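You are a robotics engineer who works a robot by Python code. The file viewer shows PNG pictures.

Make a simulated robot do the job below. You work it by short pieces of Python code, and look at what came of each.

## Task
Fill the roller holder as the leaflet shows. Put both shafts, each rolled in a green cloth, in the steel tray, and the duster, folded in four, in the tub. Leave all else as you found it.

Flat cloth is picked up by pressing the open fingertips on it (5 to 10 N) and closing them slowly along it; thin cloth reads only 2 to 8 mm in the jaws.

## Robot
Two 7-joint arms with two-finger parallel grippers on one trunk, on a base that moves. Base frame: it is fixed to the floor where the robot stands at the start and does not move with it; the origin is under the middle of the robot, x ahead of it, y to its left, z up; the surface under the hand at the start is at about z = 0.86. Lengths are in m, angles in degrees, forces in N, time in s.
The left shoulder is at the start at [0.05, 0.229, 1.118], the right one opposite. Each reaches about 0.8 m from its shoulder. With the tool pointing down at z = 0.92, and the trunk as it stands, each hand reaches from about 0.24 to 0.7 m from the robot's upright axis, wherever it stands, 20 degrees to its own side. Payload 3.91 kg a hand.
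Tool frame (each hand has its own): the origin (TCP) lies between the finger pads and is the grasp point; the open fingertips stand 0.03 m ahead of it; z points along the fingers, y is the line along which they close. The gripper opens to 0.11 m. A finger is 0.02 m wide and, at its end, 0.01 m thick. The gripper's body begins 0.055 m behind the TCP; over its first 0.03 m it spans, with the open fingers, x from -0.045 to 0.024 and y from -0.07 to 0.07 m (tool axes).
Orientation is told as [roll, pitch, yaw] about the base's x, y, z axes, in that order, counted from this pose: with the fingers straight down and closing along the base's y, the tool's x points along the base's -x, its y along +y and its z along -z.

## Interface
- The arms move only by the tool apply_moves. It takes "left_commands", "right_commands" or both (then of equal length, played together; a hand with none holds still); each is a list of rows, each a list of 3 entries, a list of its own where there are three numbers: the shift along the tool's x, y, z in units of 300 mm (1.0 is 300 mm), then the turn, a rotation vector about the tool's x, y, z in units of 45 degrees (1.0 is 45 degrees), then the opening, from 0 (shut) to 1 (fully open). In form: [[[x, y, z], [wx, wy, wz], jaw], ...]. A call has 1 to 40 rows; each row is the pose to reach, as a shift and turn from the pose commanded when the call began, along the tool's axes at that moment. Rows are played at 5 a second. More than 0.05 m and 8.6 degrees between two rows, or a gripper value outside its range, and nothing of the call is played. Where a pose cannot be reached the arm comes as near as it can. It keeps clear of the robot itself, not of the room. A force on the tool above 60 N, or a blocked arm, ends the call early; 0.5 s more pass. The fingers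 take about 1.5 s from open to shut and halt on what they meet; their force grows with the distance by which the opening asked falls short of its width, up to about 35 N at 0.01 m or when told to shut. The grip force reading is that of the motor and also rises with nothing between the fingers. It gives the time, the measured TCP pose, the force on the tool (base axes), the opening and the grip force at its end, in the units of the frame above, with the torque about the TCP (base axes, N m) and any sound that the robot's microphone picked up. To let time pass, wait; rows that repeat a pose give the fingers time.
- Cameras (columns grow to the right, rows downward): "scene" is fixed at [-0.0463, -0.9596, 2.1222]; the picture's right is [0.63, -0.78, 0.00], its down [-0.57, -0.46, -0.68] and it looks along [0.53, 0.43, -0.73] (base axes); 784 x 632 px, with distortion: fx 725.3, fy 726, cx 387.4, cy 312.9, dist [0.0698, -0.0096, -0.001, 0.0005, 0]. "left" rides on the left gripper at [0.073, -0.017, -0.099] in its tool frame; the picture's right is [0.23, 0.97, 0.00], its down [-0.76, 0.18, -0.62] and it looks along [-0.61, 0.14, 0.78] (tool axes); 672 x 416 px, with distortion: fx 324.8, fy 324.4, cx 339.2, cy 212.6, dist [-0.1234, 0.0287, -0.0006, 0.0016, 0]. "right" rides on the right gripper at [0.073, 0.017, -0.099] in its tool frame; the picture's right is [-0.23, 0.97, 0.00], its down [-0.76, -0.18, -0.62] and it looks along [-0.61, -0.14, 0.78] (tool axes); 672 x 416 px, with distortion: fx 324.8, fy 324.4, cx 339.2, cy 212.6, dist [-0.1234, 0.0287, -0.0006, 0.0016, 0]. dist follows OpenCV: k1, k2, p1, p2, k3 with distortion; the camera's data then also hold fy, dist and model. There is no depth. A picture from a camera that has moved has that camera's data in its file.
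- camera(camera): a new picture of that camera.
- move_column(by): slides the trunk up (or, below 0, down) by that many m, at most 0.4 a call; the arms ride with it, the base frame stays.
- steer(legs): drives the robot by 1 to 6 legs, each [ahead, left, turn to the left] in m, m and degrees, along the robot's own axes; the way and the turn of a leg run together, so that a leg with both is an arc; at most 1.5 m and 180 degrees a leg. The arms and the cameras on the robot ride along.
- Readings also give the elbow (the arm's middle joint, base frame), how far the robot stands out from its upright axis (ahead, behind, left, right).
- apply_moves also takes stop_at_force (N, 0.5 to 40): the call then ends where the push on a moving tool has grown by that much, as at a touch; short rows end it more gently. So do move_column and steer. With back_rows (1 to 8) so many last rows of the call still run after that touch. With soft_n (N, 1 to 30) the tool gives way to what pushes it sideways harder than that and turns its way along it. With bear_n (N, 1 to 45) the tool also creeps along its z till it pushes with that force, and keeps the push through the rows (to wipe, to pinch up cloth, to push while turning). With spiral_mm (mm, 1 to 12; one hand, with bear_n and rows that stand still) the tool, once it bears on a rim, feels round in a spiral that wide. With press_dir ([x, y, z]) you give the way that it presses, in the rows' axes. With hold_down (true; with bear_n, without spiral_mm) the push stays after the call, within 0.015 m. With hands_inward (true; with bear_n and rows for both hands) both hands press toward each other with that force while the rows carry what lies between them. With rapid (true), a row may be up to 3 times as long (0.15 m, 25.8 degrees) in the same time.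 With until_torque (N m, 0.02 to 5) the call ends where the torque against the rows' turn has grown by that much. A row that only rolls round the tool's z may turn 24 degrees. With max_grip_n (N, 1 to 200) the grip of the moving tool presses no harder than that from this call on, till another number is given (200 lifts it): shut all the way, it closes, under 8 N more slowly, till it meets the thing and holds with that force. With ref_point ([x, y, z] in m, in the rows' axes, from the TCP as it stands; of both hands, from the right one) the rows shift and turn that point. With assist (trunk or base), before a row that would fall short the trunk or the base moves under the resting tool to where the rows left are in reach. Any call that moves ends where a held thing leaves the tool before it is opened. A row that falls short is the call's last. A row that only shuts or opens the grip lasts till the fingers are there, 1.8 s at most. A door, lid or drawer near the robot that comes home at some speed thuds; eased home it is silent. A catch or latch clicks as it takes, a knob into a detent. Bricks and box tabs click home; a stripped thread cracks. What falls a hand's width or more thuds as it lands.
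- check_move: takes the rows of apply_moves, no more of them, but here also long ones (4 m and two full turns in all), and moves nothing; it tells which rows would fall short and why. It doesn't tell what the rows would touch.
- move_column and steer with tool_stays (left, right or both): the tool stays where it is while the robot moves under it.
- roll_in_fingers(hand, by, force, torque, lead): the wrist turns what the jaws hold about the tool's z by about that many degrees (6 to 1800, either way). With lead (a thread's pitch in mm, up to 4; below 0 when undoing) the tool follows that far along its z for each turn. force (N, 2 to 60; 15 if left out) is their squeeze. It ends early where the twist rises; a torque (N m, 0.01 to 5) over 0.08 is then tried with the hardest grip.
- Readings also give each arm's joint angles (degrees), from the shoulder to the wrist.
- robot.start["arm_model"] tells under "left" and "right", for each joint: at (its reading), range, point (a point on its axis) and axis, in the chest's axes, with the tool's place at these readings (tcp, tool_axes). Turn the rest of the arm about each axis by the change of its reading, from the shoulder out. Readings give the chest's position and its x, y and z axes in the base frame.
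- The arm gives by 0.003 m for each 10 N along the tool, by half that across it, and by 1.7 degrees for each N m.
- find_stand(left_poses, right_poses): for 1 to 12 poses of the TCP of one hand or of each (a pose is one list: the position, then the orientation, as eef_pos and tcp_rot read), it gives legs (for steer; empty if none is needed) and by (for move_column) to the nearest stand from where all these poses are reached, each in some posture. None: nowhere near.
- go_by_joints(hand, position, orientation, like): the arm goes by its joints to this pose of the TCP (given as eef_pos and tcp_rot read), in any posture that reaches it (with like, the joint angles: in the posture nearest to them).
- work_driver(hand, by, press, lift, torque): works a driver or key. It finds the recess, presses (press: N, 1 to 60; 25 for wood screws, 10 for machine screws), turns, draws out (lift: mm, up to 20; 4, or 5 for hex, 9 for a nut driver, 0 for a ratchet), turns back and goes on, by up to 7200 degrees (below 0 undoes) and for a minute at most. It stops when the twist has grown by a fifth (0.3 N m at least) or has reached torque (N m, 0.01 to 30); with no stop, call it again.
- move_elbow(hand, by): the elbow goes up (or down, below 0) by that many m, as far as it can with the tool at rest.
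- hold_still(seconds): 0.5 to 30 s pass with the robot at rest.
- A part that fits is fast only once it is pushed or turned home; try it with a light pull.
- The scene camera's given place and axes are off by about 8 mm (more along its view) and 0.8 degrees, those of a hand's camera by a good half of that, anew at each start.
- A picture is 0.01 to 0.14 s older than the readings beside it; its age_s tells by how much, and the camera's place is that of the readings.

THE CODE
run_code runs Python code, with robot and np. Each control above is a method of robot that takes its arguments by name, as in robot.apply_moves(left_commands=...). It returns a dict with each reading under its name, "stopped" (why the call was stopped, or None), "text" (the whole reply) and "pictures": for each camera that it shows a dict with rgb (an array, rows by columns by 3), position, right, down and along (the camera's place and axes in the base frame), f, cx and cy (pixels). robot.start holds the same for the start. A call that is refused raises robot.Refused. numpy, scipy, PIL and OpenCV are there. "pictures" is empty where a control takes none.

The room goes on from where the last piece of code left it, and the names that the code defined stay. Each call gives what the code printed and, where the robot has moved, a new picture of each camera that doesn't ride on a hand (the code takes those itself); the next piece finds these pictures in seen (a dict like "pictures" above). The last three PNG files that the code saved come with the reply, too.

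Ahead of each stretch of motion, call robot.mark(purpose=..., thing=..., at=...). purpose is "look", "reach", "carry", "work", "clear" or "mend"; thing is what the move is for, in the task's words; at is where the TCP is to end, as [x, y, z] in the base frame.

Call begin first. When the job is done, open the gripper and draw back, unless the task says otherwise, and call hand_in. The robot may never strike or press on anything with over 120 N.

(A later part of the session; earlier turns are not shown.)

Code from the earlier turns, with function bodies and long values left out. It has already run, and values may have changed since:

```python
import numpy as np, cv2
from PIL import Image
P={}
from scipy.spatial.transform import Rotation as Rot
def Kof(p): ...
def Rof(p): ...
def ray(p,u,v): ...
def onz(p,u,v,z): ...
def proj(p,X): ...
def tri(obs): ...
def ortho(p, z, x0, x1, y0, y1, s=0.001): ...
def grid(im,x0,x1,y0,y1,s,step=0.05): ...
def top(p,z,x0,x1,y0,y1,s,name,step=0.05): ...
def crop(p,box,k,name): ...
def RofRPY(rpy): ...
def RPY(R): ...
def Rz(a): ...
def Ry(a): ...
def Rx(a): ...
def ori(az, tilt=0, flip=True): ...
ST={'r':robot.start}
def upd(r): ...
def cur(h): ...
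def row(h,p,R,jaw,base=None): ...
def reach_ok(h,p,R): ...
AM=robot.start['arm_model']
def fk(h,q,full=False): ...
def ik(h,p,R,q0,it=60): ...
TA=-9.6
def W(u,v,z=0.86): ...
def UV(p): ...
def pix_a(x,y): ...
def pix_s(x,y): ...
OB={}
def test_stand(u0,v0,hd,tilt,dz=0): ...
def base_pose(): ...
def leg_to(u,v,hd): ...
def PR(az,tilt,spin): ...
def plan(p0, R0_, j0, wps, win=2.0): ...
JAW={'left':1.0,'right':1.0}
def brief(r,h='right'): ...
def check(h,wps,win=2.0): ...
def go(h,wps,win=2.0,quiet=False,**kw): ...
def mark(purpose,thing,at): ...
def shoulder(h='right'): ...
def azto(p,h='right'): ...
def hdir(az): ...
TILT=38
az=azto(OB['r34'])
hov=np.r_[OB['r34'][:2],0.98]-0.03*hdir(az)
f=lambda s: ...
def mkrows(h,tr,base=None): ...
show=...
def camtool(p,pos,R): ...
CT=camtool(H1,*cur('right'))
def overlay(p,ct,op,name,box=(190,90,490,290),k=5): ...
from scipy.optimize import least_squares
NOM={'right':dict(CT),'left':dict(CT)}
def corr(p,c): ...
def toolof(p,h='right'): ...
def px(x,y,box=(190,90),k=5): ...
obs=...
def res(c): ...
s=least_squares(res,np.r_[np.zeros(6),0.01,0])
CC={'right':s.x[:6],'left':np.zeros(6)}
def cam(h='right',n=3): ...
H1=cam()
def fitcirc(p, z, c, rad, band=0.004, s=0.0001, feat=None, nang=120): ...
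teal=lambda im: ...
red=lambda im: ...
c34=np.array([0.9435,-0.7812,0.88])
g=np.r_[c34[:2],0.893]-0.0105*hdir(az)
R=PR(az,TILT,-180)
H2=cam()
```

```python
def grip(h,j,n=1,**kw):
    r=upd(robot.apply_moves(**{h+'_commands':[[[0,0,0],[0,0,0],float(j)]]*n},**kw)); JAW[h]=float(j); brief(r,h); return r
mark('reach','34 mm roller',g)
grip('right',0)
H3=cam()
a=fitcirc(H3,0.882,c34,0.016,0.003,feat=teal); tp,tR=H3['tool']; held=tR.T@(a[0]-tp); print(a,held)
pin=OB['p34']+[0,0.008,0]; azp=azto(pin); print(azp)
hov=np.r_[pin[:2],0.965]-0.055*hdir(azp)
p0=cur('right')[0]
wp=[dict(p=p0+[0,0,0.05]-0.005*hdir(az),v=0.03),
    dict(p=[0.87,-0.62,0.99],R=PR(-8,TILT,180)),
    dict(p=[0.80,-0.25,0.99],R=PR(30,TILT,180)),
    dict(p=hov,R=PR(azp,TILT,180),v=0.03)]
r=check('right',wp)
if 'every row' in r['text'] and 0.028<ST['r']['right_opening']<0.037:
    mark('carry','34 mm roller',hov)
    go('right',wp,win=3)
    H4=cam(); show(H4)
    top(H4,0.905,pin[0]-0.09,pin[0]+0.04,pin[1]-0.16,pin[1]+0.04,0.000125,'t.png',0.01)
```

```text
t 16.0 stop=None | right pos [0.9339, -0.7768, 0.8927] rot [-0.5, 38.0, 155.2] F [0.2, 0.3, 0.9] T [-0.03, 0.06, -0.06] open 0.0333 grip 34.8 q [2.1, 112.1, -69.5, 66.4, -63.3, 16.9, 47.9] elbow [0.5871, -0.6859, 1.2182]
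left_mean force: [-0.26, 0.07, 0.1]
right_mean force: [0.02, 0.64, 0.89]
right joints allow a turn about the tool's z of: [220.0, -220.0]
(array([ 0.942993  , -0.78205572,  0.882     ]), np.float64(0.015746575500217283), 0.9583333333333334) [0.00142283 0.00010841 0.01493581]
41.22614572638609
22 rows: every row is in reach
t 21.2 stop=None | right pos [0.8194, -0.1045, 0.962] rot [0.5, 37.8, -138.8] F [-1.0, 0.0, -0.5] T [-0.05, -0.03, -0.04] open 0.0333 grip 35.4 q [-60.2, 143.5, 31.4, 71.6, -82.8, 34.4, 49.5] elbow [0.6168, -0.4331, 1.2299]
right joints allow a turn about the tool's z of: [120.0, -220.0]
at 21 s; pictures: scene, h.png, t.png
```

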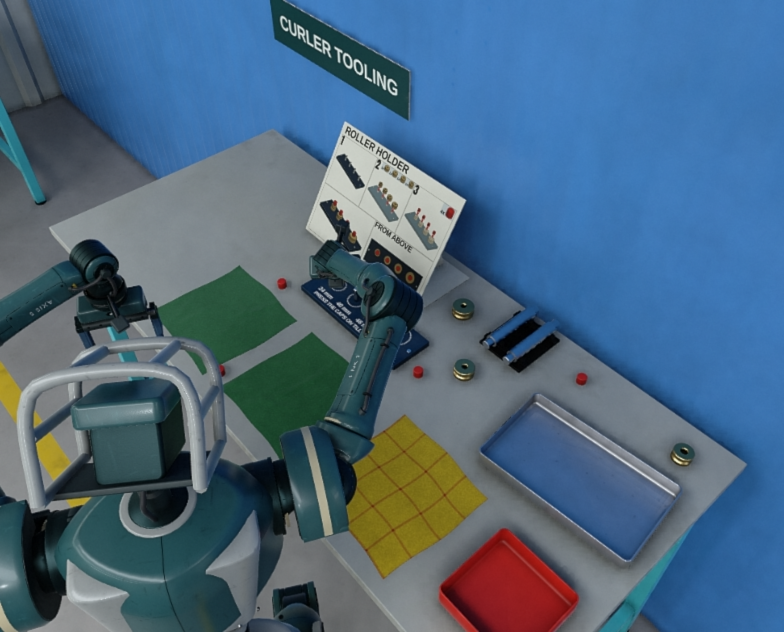

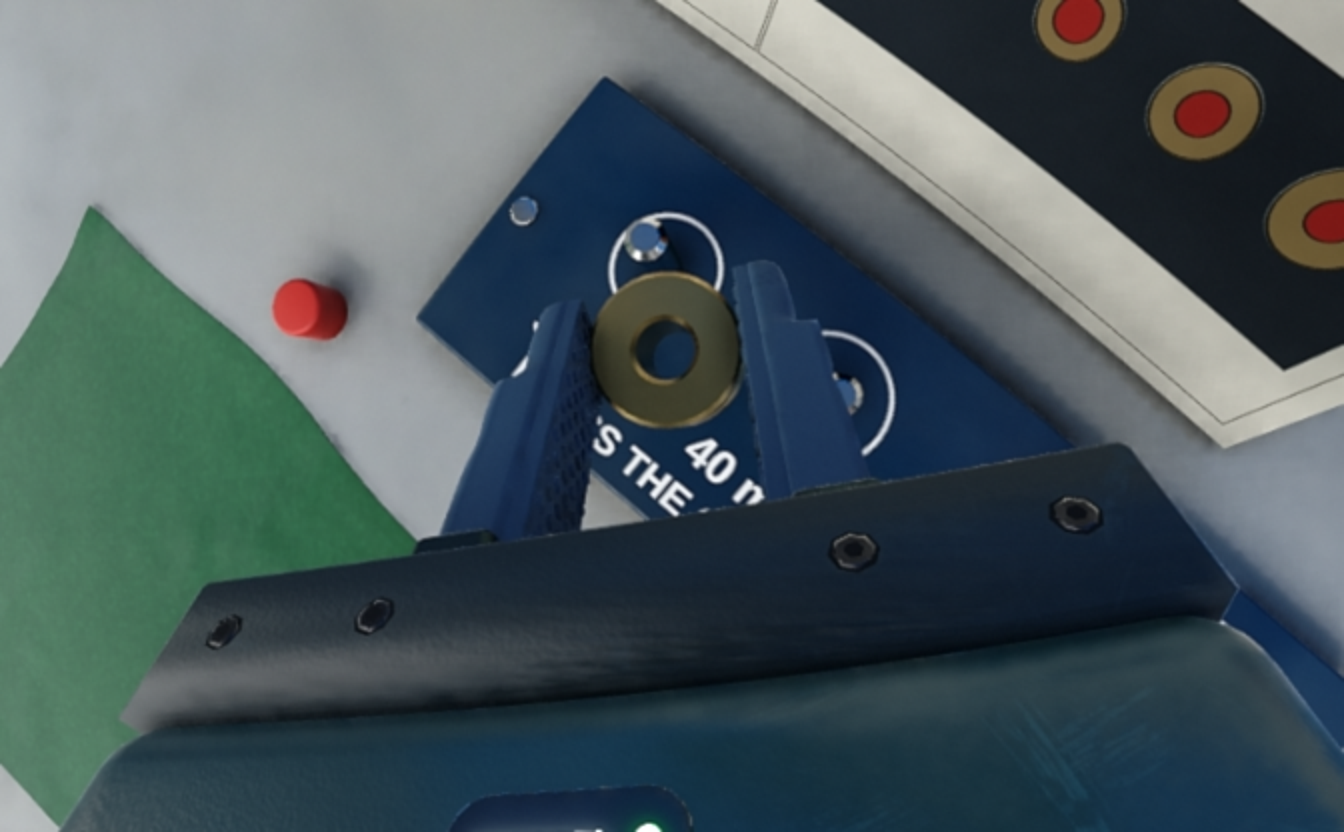

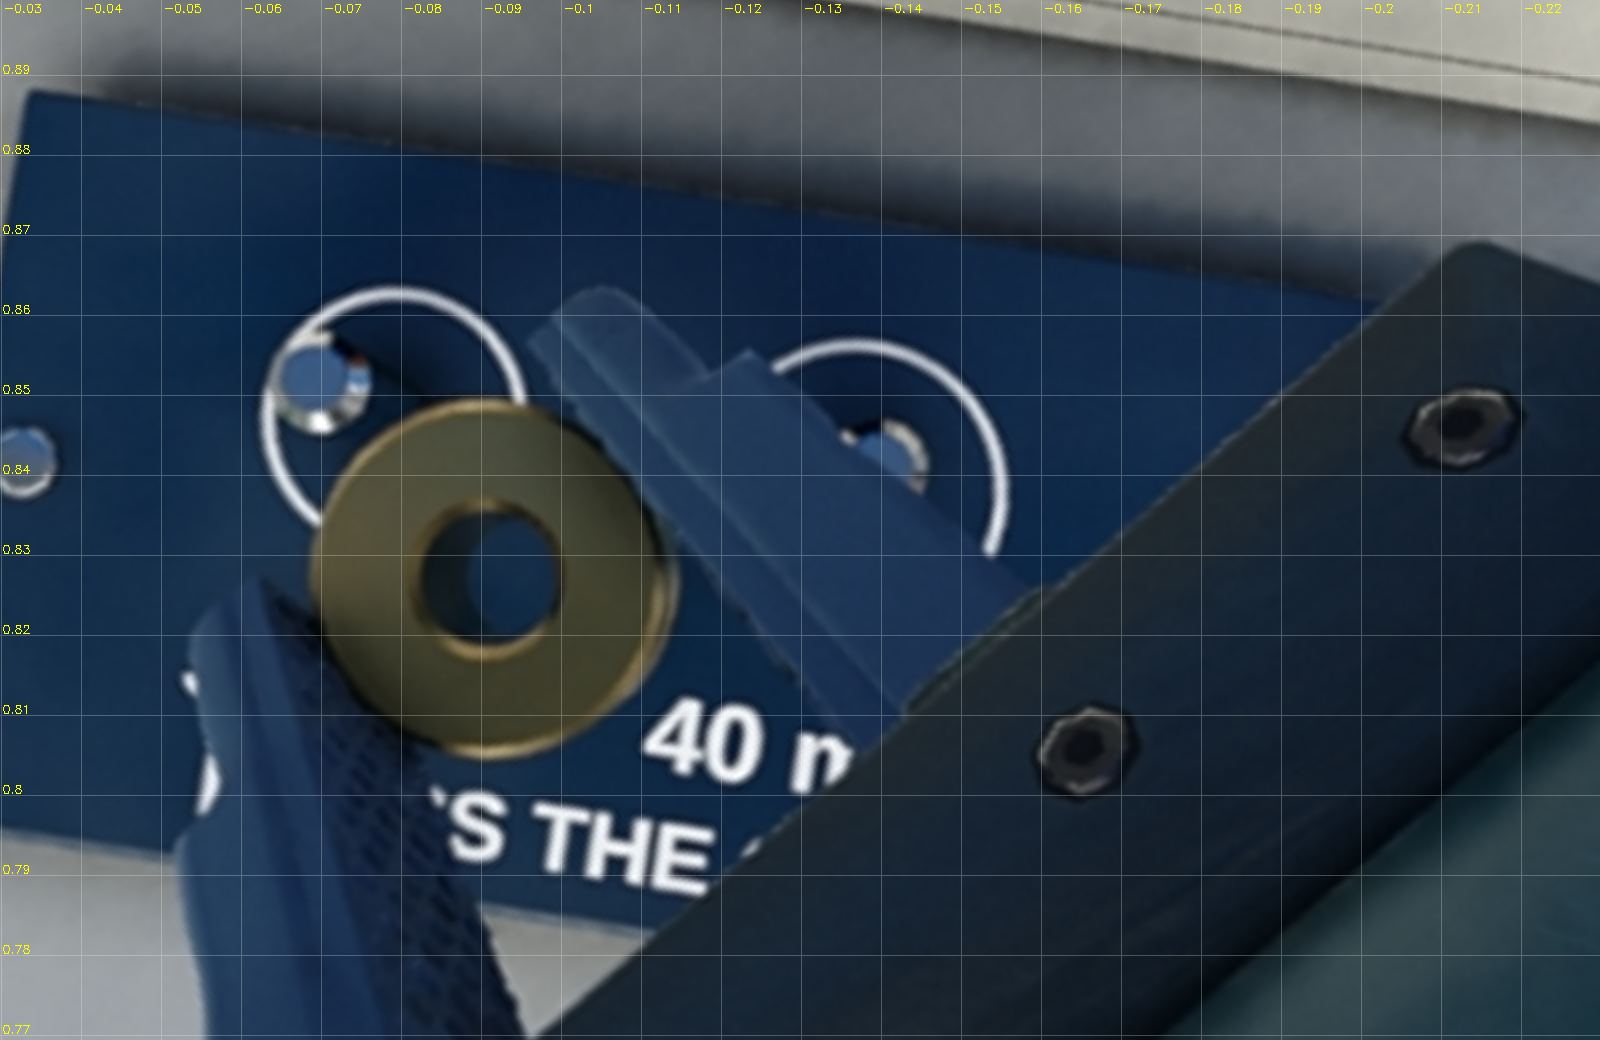

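```python
def rez(p,X,z):
    o=np.array(p['position']); X=np.array(X,float); return o+(X-o)*(z-o[2])/(X[2]-o[2])
print(H4['position'],H4['tool'][0])
for z in (0.906,0.909,0.912): print(z,rez(H4,[0.8523,-0.0692,0.905],z),rez(H4,[0.8415,-0.139,0.905],z))
for z in (0.868,0.872,0.876): print(z,rez(H4,[0.8467,-0.079,0.905],z),rez(H4,[0.8373,-0.1367,0.905],z))
pin34=rez(H4,[0.8523,-0.0692,0.905],0.910)
tp,tR=H4['tool']; off=tR@held; print(off)
tgt=np.r_[pin34[:2]-off[:2],0.954]
go('right',[dict(p=tgt,v=0.02)])
H5=cam(); show(H5); tp,tR=H5['tool']; rt=tp+tR@held; print(rt,pin34)
top(H5,0.910,pin34[0]-0.03,pin34[0]+0.03,pin34[1]-0.03,pin34[1]+0.03,0.00006,'t.png',0.005)
```

```text
[ 0.827061   -0.12390075  1.08814415] [ 0.81926433 -0.10537139  0.96203677]
0.906 [ 0.85216219 -0.06949868  0.906     ] [ 0.84142116 -0.13891756  0.906     ]
0.909 [ 0.85174876 -0.0703947   0.909     ] [ 0.84118464 -0.13867022  0.909     ]
0.912 [ 0.85133533 -0.07129073  0.912     ] [ 0.84094812 -0.13842289  0.912     ]
0.868 [ 0.8506676  -0.06992885  0.868     ] [ 0.83936855 -0.13928579  0.868     ]
0.872 [ 0.85023867 -0.07090952  0.872     ] [ 0.83914492 -0.13900624  0.872     ]
0.876 [ 0.84980974 -0.07189018  0.876     ] [ 0.8389213 -0.1387267  0.876    ]
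[ 0.00789427  0.00658902 -0.01092611]
t 22.4 stop=None | right pos [0.8398, -0.083, 0.9561] rot [0.4, 37.8, -138.5] F [-0.9, 0.0, -0.8] T [-0.03, -0.05, -0.04] open 0.0333 grip 35.2 q [-66.6, 146.6, 35.0, 60.2, -75.1, 34.9, 39.9] elbow [0.616, -0.408, 1.208]
right hand out of reach, approached as far as the arm can: row 4 (row 4: joint 1, 2 at its end (1 is at the shoulder); short by 0.007 m and 0.0 degrees)
right joints allow a turn about the tool's z of: [130.0, -210.0]
[ 0.84739092 -0.0773273   0.94543623] [ 0.85161095 -0.07069338  0.91      ]
at 22 s; pictures: scene, h.png, t.png
```

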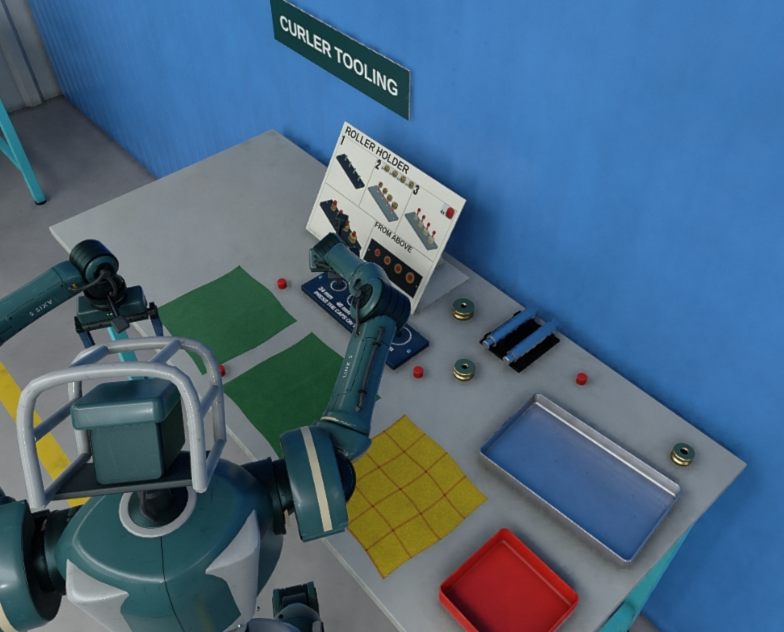

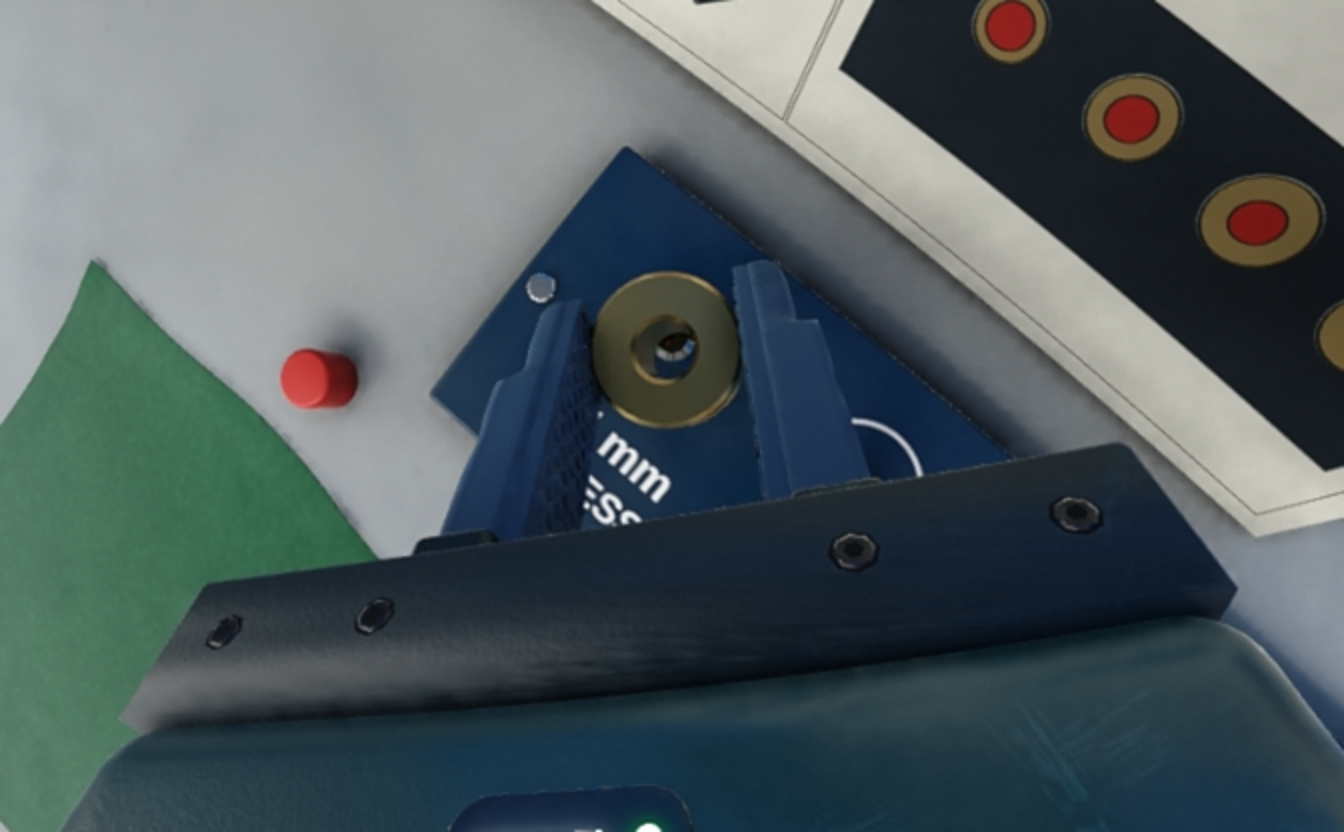

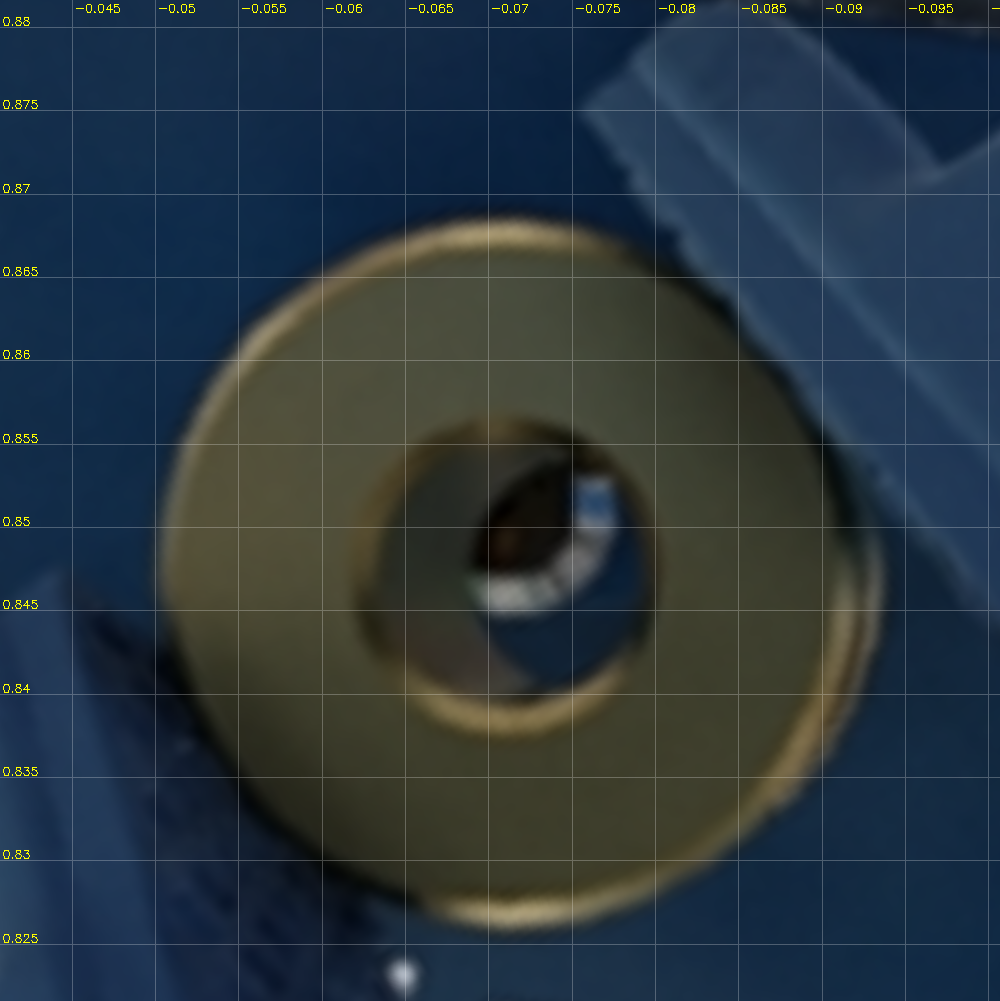

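```python
pin34=np.array([0.8513,-0.0711,0.910])
def tcp_for(xy,z,R,held): o=R@held; return np.array([xy[0]-o[0],xy[1]-o[1],z])
for a_ in (58,66,74):
    R=PR(a_,TILT,180)
    print(a_); check('right',[dict(p=tcp_for(pin34,0.954,R,held),R=R),dict(p=tcp_for(pin34,0.905,R,held),R=R,v=0.015)])
    q=np.array(ST['r']['right_joint angles']);c,hd=base_pose()
    q,e,pts=ik('right',Rz(-hd)@(tcp_for(pin34,0.905,R,held)-c),Rz(-hd)@R,q);print(q.round(),e)
```

```text
58
8 rows: right hand would fall short: row 4, 5, 6, 7, 8 (row 4: joint 1, 2 at its end (1 is at the shoulder); short by 0.007 m and 2.0 degrees; another posture of the arm reaches the last pose; with assist the robot looks for a place from which the rows are in reach)
[-65. 146.  24.  55. -33.  23.  -7.] 0.07910991858531113
66
9 rows: right hand would fall short: row 5, 6, 7, 8, 9 (row 5: joint 1, 2 at its end (1 is at the shoulder); short by 0.008 m and 3.0 degrees; another posture of the arm reaches the last pose; with assist the robot looks for a place from which the rows are in reach)
[-65. 146.  23.  52. -15.  26. -31.] 0.08934473052816806
74
10 rows: right hand would fall short: row 5, 6, 7, 8, 9, 10 (row 5: joint 1, 2 at its end (1 is at the shoulder); short by 0.003 m and 6.0 degrees; another posture of the arm reaches the last pose; with assist the robot looks for a place from which the rows are in reach)
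[-65. 146.  21.  48.  -1.  32. -49.] 0.10676576274442233
at 22 s; pictures: scene
```

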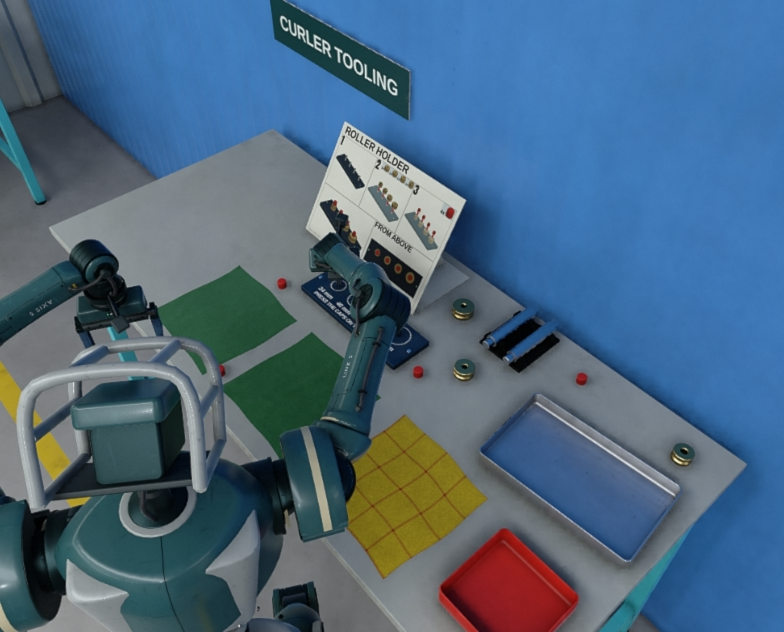

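```python
def ikm(h,p,R,q0,branch=None):
    rg=np.array(AM[h]['range'],float).copy()
    if branch=='hi': rg[1,0]=95
    if branch=='lo': rg[1,1]=85
    def f(q):
        pp,RR=fk(h,q); m=np.minimum(q-rg[:,0],rg[:,1]-q)
        return np.r_[(p-pp)*1000,Rot.from_matrix(R@RR.T).as_rotvec(degrees=True)*3,np.exp(-m/10)*0.5]
    s=least_squares(f,np.clip(q0,rg[:,0]+1,rg[:,1]-1),bounds=(rg[:,0],rg[:,1]),max_nfev=60)
    q=s.x; return q,np.linalg.norm(s.fun[:6]),np.minimum(q-rg[:,0],rg[:,1]-q).min()
r40=np.array([0.9325,-0.9060,0.88])
def stand_eval(u0,v0,hd,dz,targets,h='right'):
    Rb=Rz(TA+hd);cb=W(u0,v0,1.1185+dz); sh=cb+Rb@[0.05,-0.229 if h=='right' else 0.229,0]; s=''
    for n,(X,z,a_,t_) in targets.items():
        a=np.degrees(np.arctan2(*(X-sh)[[1,0]])) if a_ is None else a_
        R=PR(a,t_,180); p=np.r_[X[:2],z]-0.0105*hdir(a)
        q,e,m=ikm(h,Rb.T@(p-cb),Rb.T@R,[-30,130,0,70,-70,30,45],'hi')
        s+=' %s: e%.0f m%.0f el%.0f |'%(n,e,m,q[3])
    print((u0,v0,hd,dz),s)
tg={'p34':(pin34,0.905,None,38),'r40':(r40,0.892,None,38),'cA':(OB['cA']+[-0.005,0.005,0],0.892,None,38),'cD':(OB['cD'],0.892,None,38),'G1':(W(0.64,0.18),0.9,80,38)}
for st in [(0.195,-0.408,65,-0.1),(0.195,-0.408,72,-0.08),(0.2,-0.408,75,-0.08),(0.2,-0.408,75,-0.12),(0.2,-0.42,80,-0.08),(0.205,-0.44,85,-0.1),(0.205,-0.44,90,-0.1)]:
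    stand_eval(*st,tg)
```

```text
(0.195, -0.408, 65, -0.1)  p34: e0 m1 el57 | r40: e0 m19 el46 | cA: e48 m0 el68 | cD: e0 m0 el111 | G1: e49 m0 el76 |
(0.195, -0.408, 72, -0.08)  p34: e0 m9 el67 | r40: e0 m19 el42 | cA: e9 m0 el63 | cD: e0 m6 el118 | G1: e5 m0 el70 |
(0.2, -0.408, 75, -0.08)  p34: e0 m13 el72 | r40: e0 m21 el42 | cA: e0 m2 el64 | cD: e0 m9 el121 | G1: e0 m2 el73 |
(0.2, -0.408, 75, -0.12)  p34: e0 m16 el71 | r40: e0 m26 el41 | cA: e0 m4 el63 | cD: e0 m11 el120 | G1: e0 m4 el72 |
(0.2, -0.42, 80, -0.08)  p34: e0 m18 el74 | r40: e0 m25 el39 | cA: e0 m6 el67 | cD: e0 m14 el123 | G1: e0 m7 el76 |
(0.205, -0.44, 85, -0.1)  p34: e0 m23 el75 | r40: e0 m20 el41 | cA: e0 m10 el67 | cD: e0 m15 el123 | G1: e0 m12 el76 |
(0.205, -0.44, 90, -0.1)  p34: e0 m24 el79 | r40: e0 m17 el31 | cA: e0 m17 el73 | cD: e0 m17 el127 | G1: e0 m17 el81 |
at 22 s; pictures: none, as the robot has not moved
```

```python
for st in [(0.205,-0.435,85,0),(0.205,-0.445,88,0),(0.205,-0.435,85,-0.05)]: stand_eval(*st,tg)
lg=leg_to(0.205,-0.44,86); print(lg)
mark('carry','34 mm roller',cur('right')[0])
r=upd(robot.steer(legs=[lg],tool_stays='right')); brief(r)
c,h=base_pose();print(UV(c),h-TA)
H5=cam(); show(H5); tp,tR=H5['tool']; rt=tp+tR@held; print(rt,pin34)
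top(H5,0.910,pin34[0]-0.03,pin34[0]+0.03,pin34[1]-0.03,pin34[1]+0.03,0.00006,'t.png',0.005)
```

```text
(0.205, -0.435, 85, 0)  p34: e0 m14 el75 | r40: e22 m0 el51 | cA: e0 m2 el67 | cD: e0 m10 el122 | G1: e0 m4 el76 |
(0.205, -0.445, 88, 0)  p34: e0 m17 el75 | r40: e34 m0 el56 | cA: e0 m3 el68 | cD: e0 m13 el123 | G1: e0 m6 el77 |
(0.205, -0.435, 85, -0.05)  p34: e0 m21 el76 | r40: e0 m16 el39 | cA: e0 m7 el69 | cD: e0 m15 el124 | G1: e0 m9 el78 |
[-0.02880808930213901, -0.016942177449873676, 20.760683419927844]
t 25.9 stop=None | right pos [0.8405, -0.0856, 0.9561] rot [0.0, 38.0, -138.8] F [-0.8, 0.0, -0.7] T [-0.04, -0.02, -0.04] open 0.0333 grip 35.1 q [-41.6, 120.6, 11.7, 78.2, -90.8, 35.0, 52.7] elbow [0.649, -0.4191, 1.2251]
[ 0.20473305 -0.44052604  1.1179    ] 85.91951415553845
[ 0.84805588 -0.07959759  0.94536819] [ 0.8513 -0.0711  0.91  ]
at 26 s; pictures: scene, h.png, t.png
```

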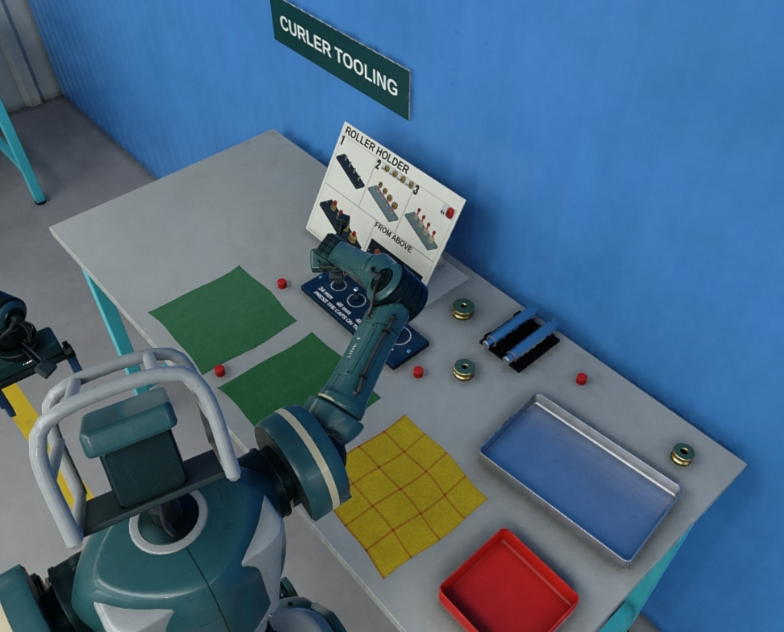

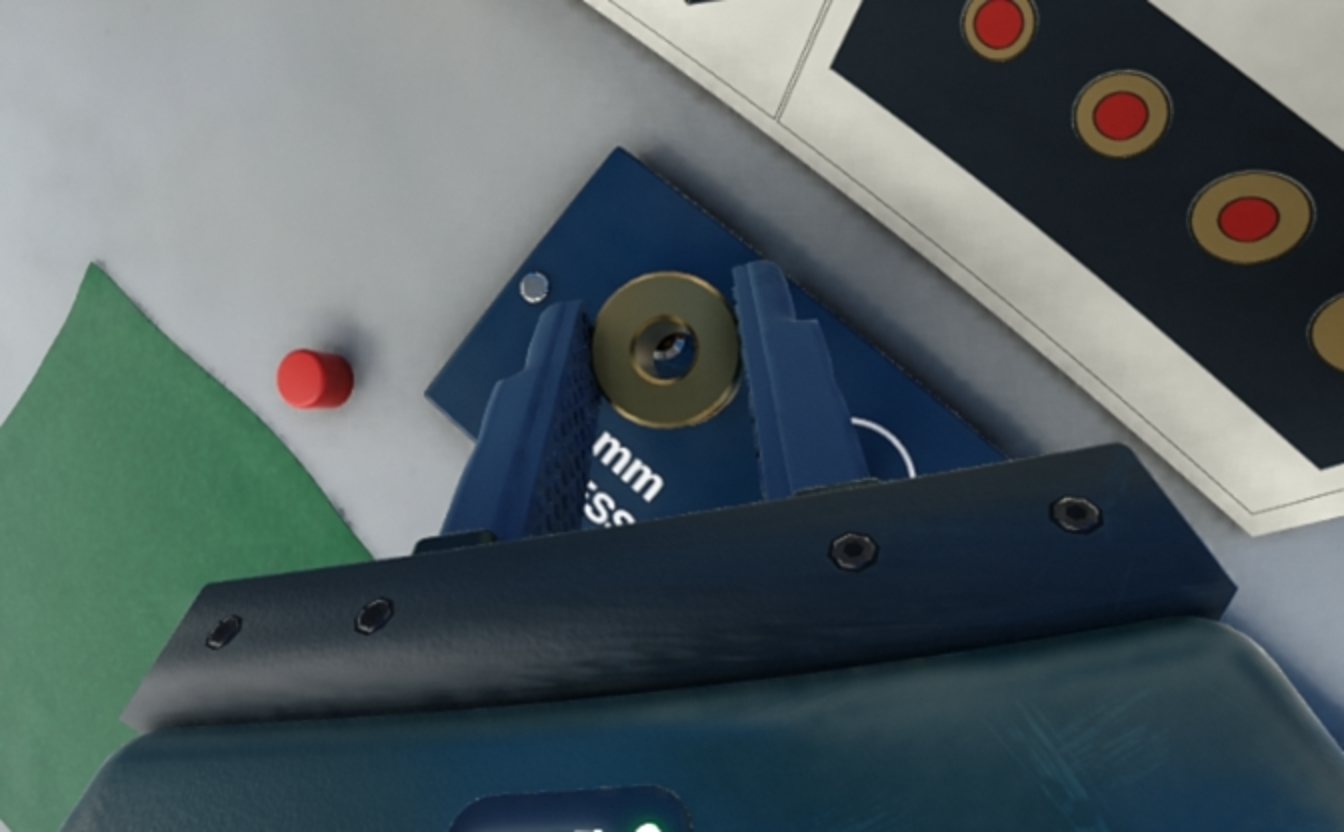

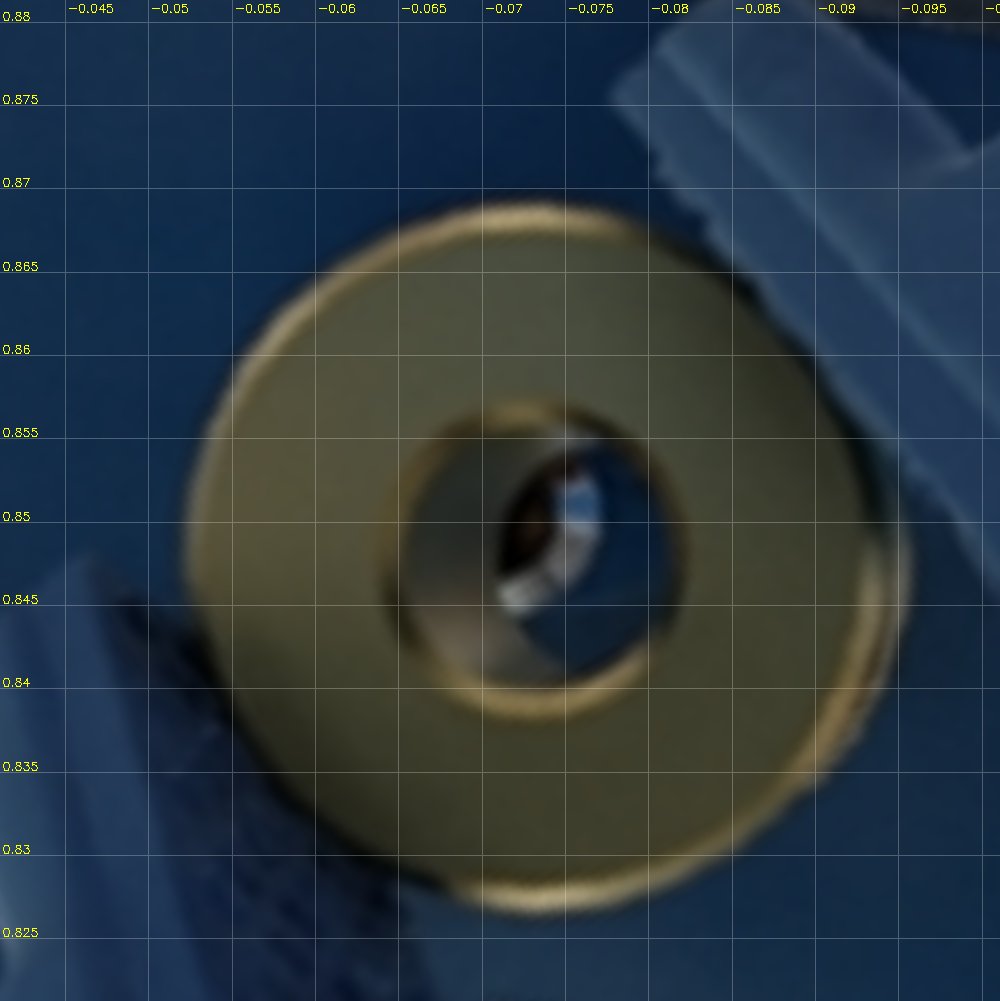

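```python
pin34=np.array([0.8505,-0.0708,0.910])
p,R=cur('right'); d=pin34-rt; d[2]=0
mark('carry','34 mm roller',p+d+[0,0,-0.05])
go('right',[dict(p=p+d+[0,0,-0.004],v=0.02)])
H6=cam(); tp,tR=H6['tool']; rt=tp+tR@held; print(rt,pin34)
top(H6,0.910,pin34[0]-0.015,pin34[0]+0.015,pin34[1]-0.015,pin34[1]+0.015,0.00004,'t.png',0.005)
```

```text
t 26.8 stop=None | right pos [0.8433, -0.0769, 0.9519] rot [0.0, 38.0, -138.8] F [-1.0, -0.1, -0.4] T [-0.05, -0.04, -0.05] open 0.0333 grip 34.6 q [-44.9, 121.9, 13.5, 75.7, -88.9, 34.2, 51.6] elbow [0.6481, -0.4079, 1.2228]
right joints allow a turn about the tool's z of: [120.0, -220.0]
[ 0.85071429 -0.07100816  0.94126678] [ 0.8505 -0.0708  0.91  ]
at 27 s; pictures: scene, t.png
```

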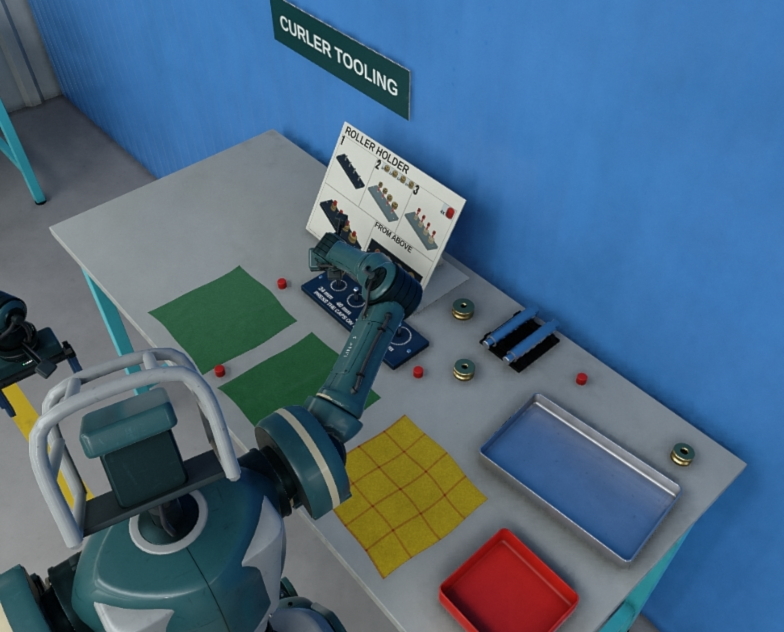

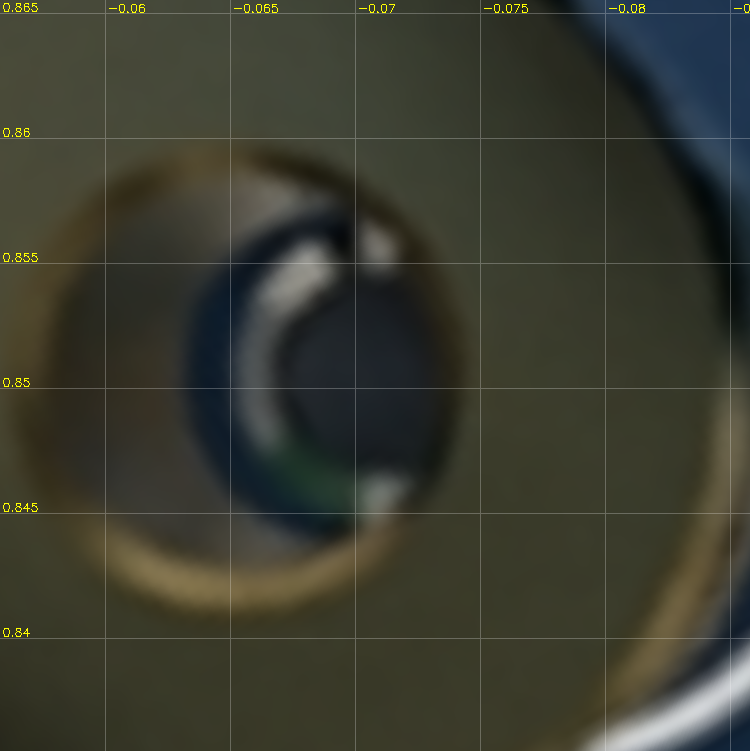

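```python
p,R=cur('right')
go('right',[dict(p=[p[0],p[1],0.900],v=0.005)],win=1,stop_at_force=6)
H7=cam(); show(H7); print(H7['tool'][0])
```

```text
t 29.6 stop=stopped in row 12 (right hand): the force on the tool changed by as much as was asked; the commanded pose now lies on the row's line, as far along as the tool got | right pos [0.8432, -0.0773, 0.9101] rot [0.0, 38.1, -138.9] F [-0.2, -1.7, 1.2] T [-0.01, -0.02, -0.06] open 0.0333 grip 35.0 q [-51.6, 123.0, 13.1, 74.7, -91.9, 28.4, 57.3] elbow [0.648, -0.392, 1.21]
right joints allow a turn about the tool's z of: [110.0, -230.0]
stopped in row 12 (right hand): the force on the tool changed by as much as was asked; the commanded pose now lies on the row's line, as far along as the tool got
[ 0.84296631 -0.07812879  0.91037463]
at 30 s; pictures: scene, h.png
```

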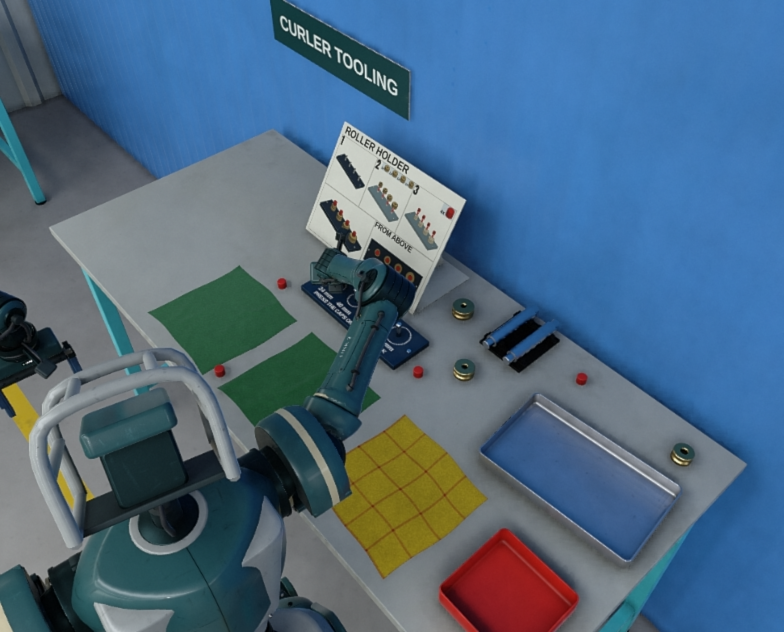

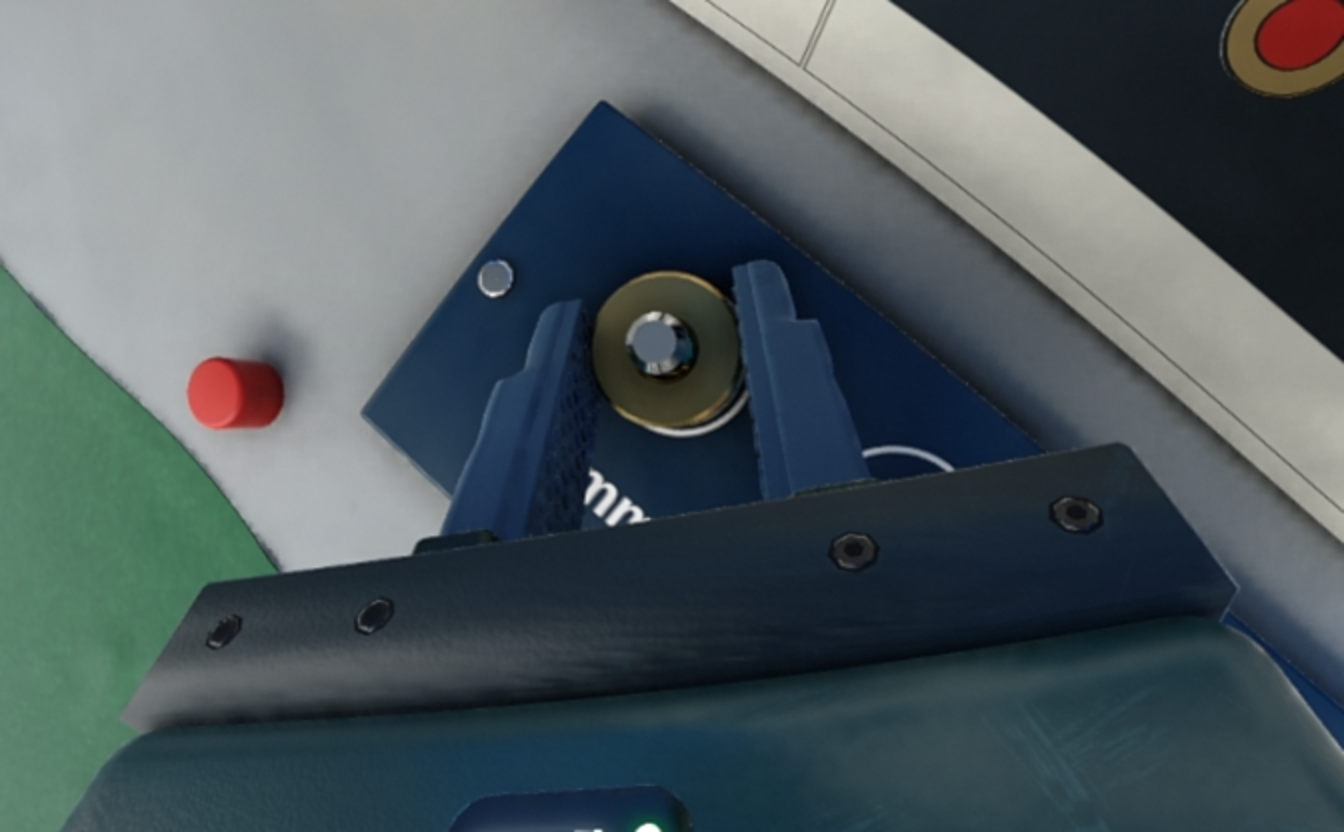

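```python
p,R=cur('right')
az=azto(r40); print(az, np.linalg.norm((r40-shoulder())[:2]))
hov=np.r_[r40[:2],1.02]-0.015*hdir(az)
wp=[dict(j=0.055/0.11,n=2),dict(p=p+[0,0,0.06]-0.025*hdir(41),v=0.03,j=0.065/0.11),
    dict(p=[0.80,-0.28,1.0],R=PR(25,TILT,180)),
    dict(p=[0.87,-0.62,1.01],R=PR(-10,TILT,180)),
    dict(p=hov,R=PR(az,TILT,180),j=0.07/0.11)]
r=check('right',wp)
for dz in(-0.06,-0.08): stand_eval(0.2047,-0.4405,85.9,dz,tg)
```

```text
-37.143655022295285 0.714907780408113
26 rows: every row is in reach
(0.2047, -0.4405, 85.9, -0.06)  p34: e0 m23 el76 | r40: e0 m18 el39 | cA: e0 m8 el68 | cD: e0 m15 el124 | G1: e0 m10 el77 |
(0.2047, -0.4405, 85.9, -0.08)  p34: e0 m25 el76 | r40: e0 m17 el40 | cA: e0 m10 el69 | cD: e0 m17 el124 | G1: e0 m11 el77 |
at 30 s; pictures: scene
```

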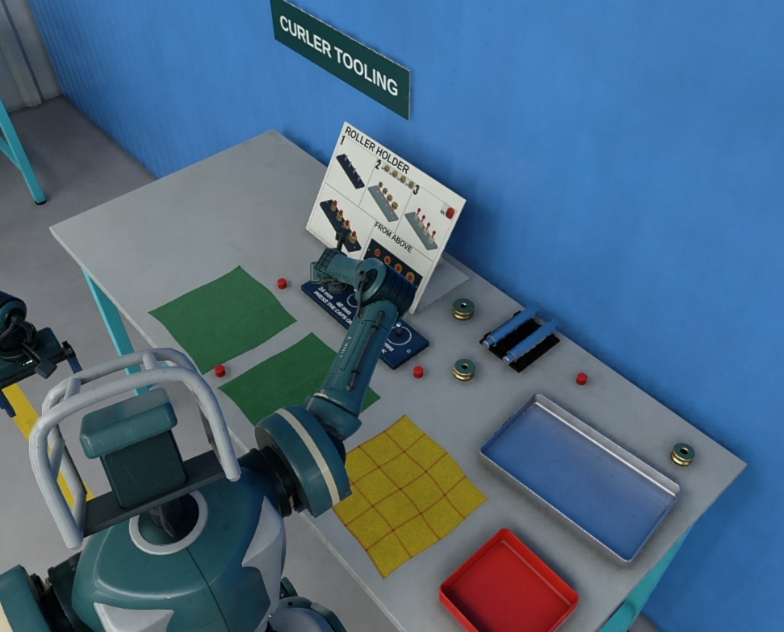

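```python
mark('clear','34 mm roller',p+[0,0,0.06])
grip('right',0.055/0.11)
mark('reach','40 mm roller',np.r_[r40[:2],0.892])
go('right',wp[1:],win=3)
r=upd(robot.move_column(by=-0.07)); brief(r)
H1=cam(); show(H1)
a=fitcirc(H1,0.882,r40,0.0187,0.004,feat=teal); print(a)
top(H1,0.882,a[0][0]-0.04,a[0][0]+0.04,a[0][1]-0.04,a[0][1]+0.04,0.000125,'t.png',0.01)
```

```text
t 30.4 stop=None | right pos [0.8424, -0.0763, 0.9102] rot [0.0, 38.1, -138.9] F [-0.8, -0.5, 0.9] T [0.01, -0.03, -0.02] open 0.0553 grip 0.1 q [-51.7, 123.1, 13.2, 74.7, -91.9, 28.4, 57.4] elbow [0.648, -0.3911, 1.2102]
left_mean force: [0.06, -0.17, 0.21]
right_mean force: [-0.6, -0.6, 0.97]
right joints allow a turn about the tool's z of: [110.0, -230.0]
t 35.9 stop=None | right pos [0.9225, -0.8964, 1.0197] rot [-0.1, 37.9, 142.8] F [0.1, 1.1, 0.8] T [-0.06, 0.05, -0.07] open 0.0704 grip 0.1 q [80.1, 133.7, -86.7, 40.4, -97.4, 57.4, 24.6] elbow [0.5479, -0.721, 1.1531]
right joints allow a turn about the tool's z of: [150.0, -190.0]
t 37.3 stop=None | right pos [0.9221, -0.8973, 0.9507] rot [-0.1, 38.0, 142.8] F [-0.4, 1.4, 0.6] T [-0.12, -0.01, -0.07] open 0.0704 grip 0.1 q [80.2, 133.7, -86.6, 40.3, -97.6, 57.4, 24.5] elbow [0.5479, -0.721, 1.083]
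(array([ 0.93559643, -0.90767523,  0.882     ]), np.float64(0.019164090634343673), 0.8833333333333333)
at 37 s; pictures: scene, h.png, t.png
```

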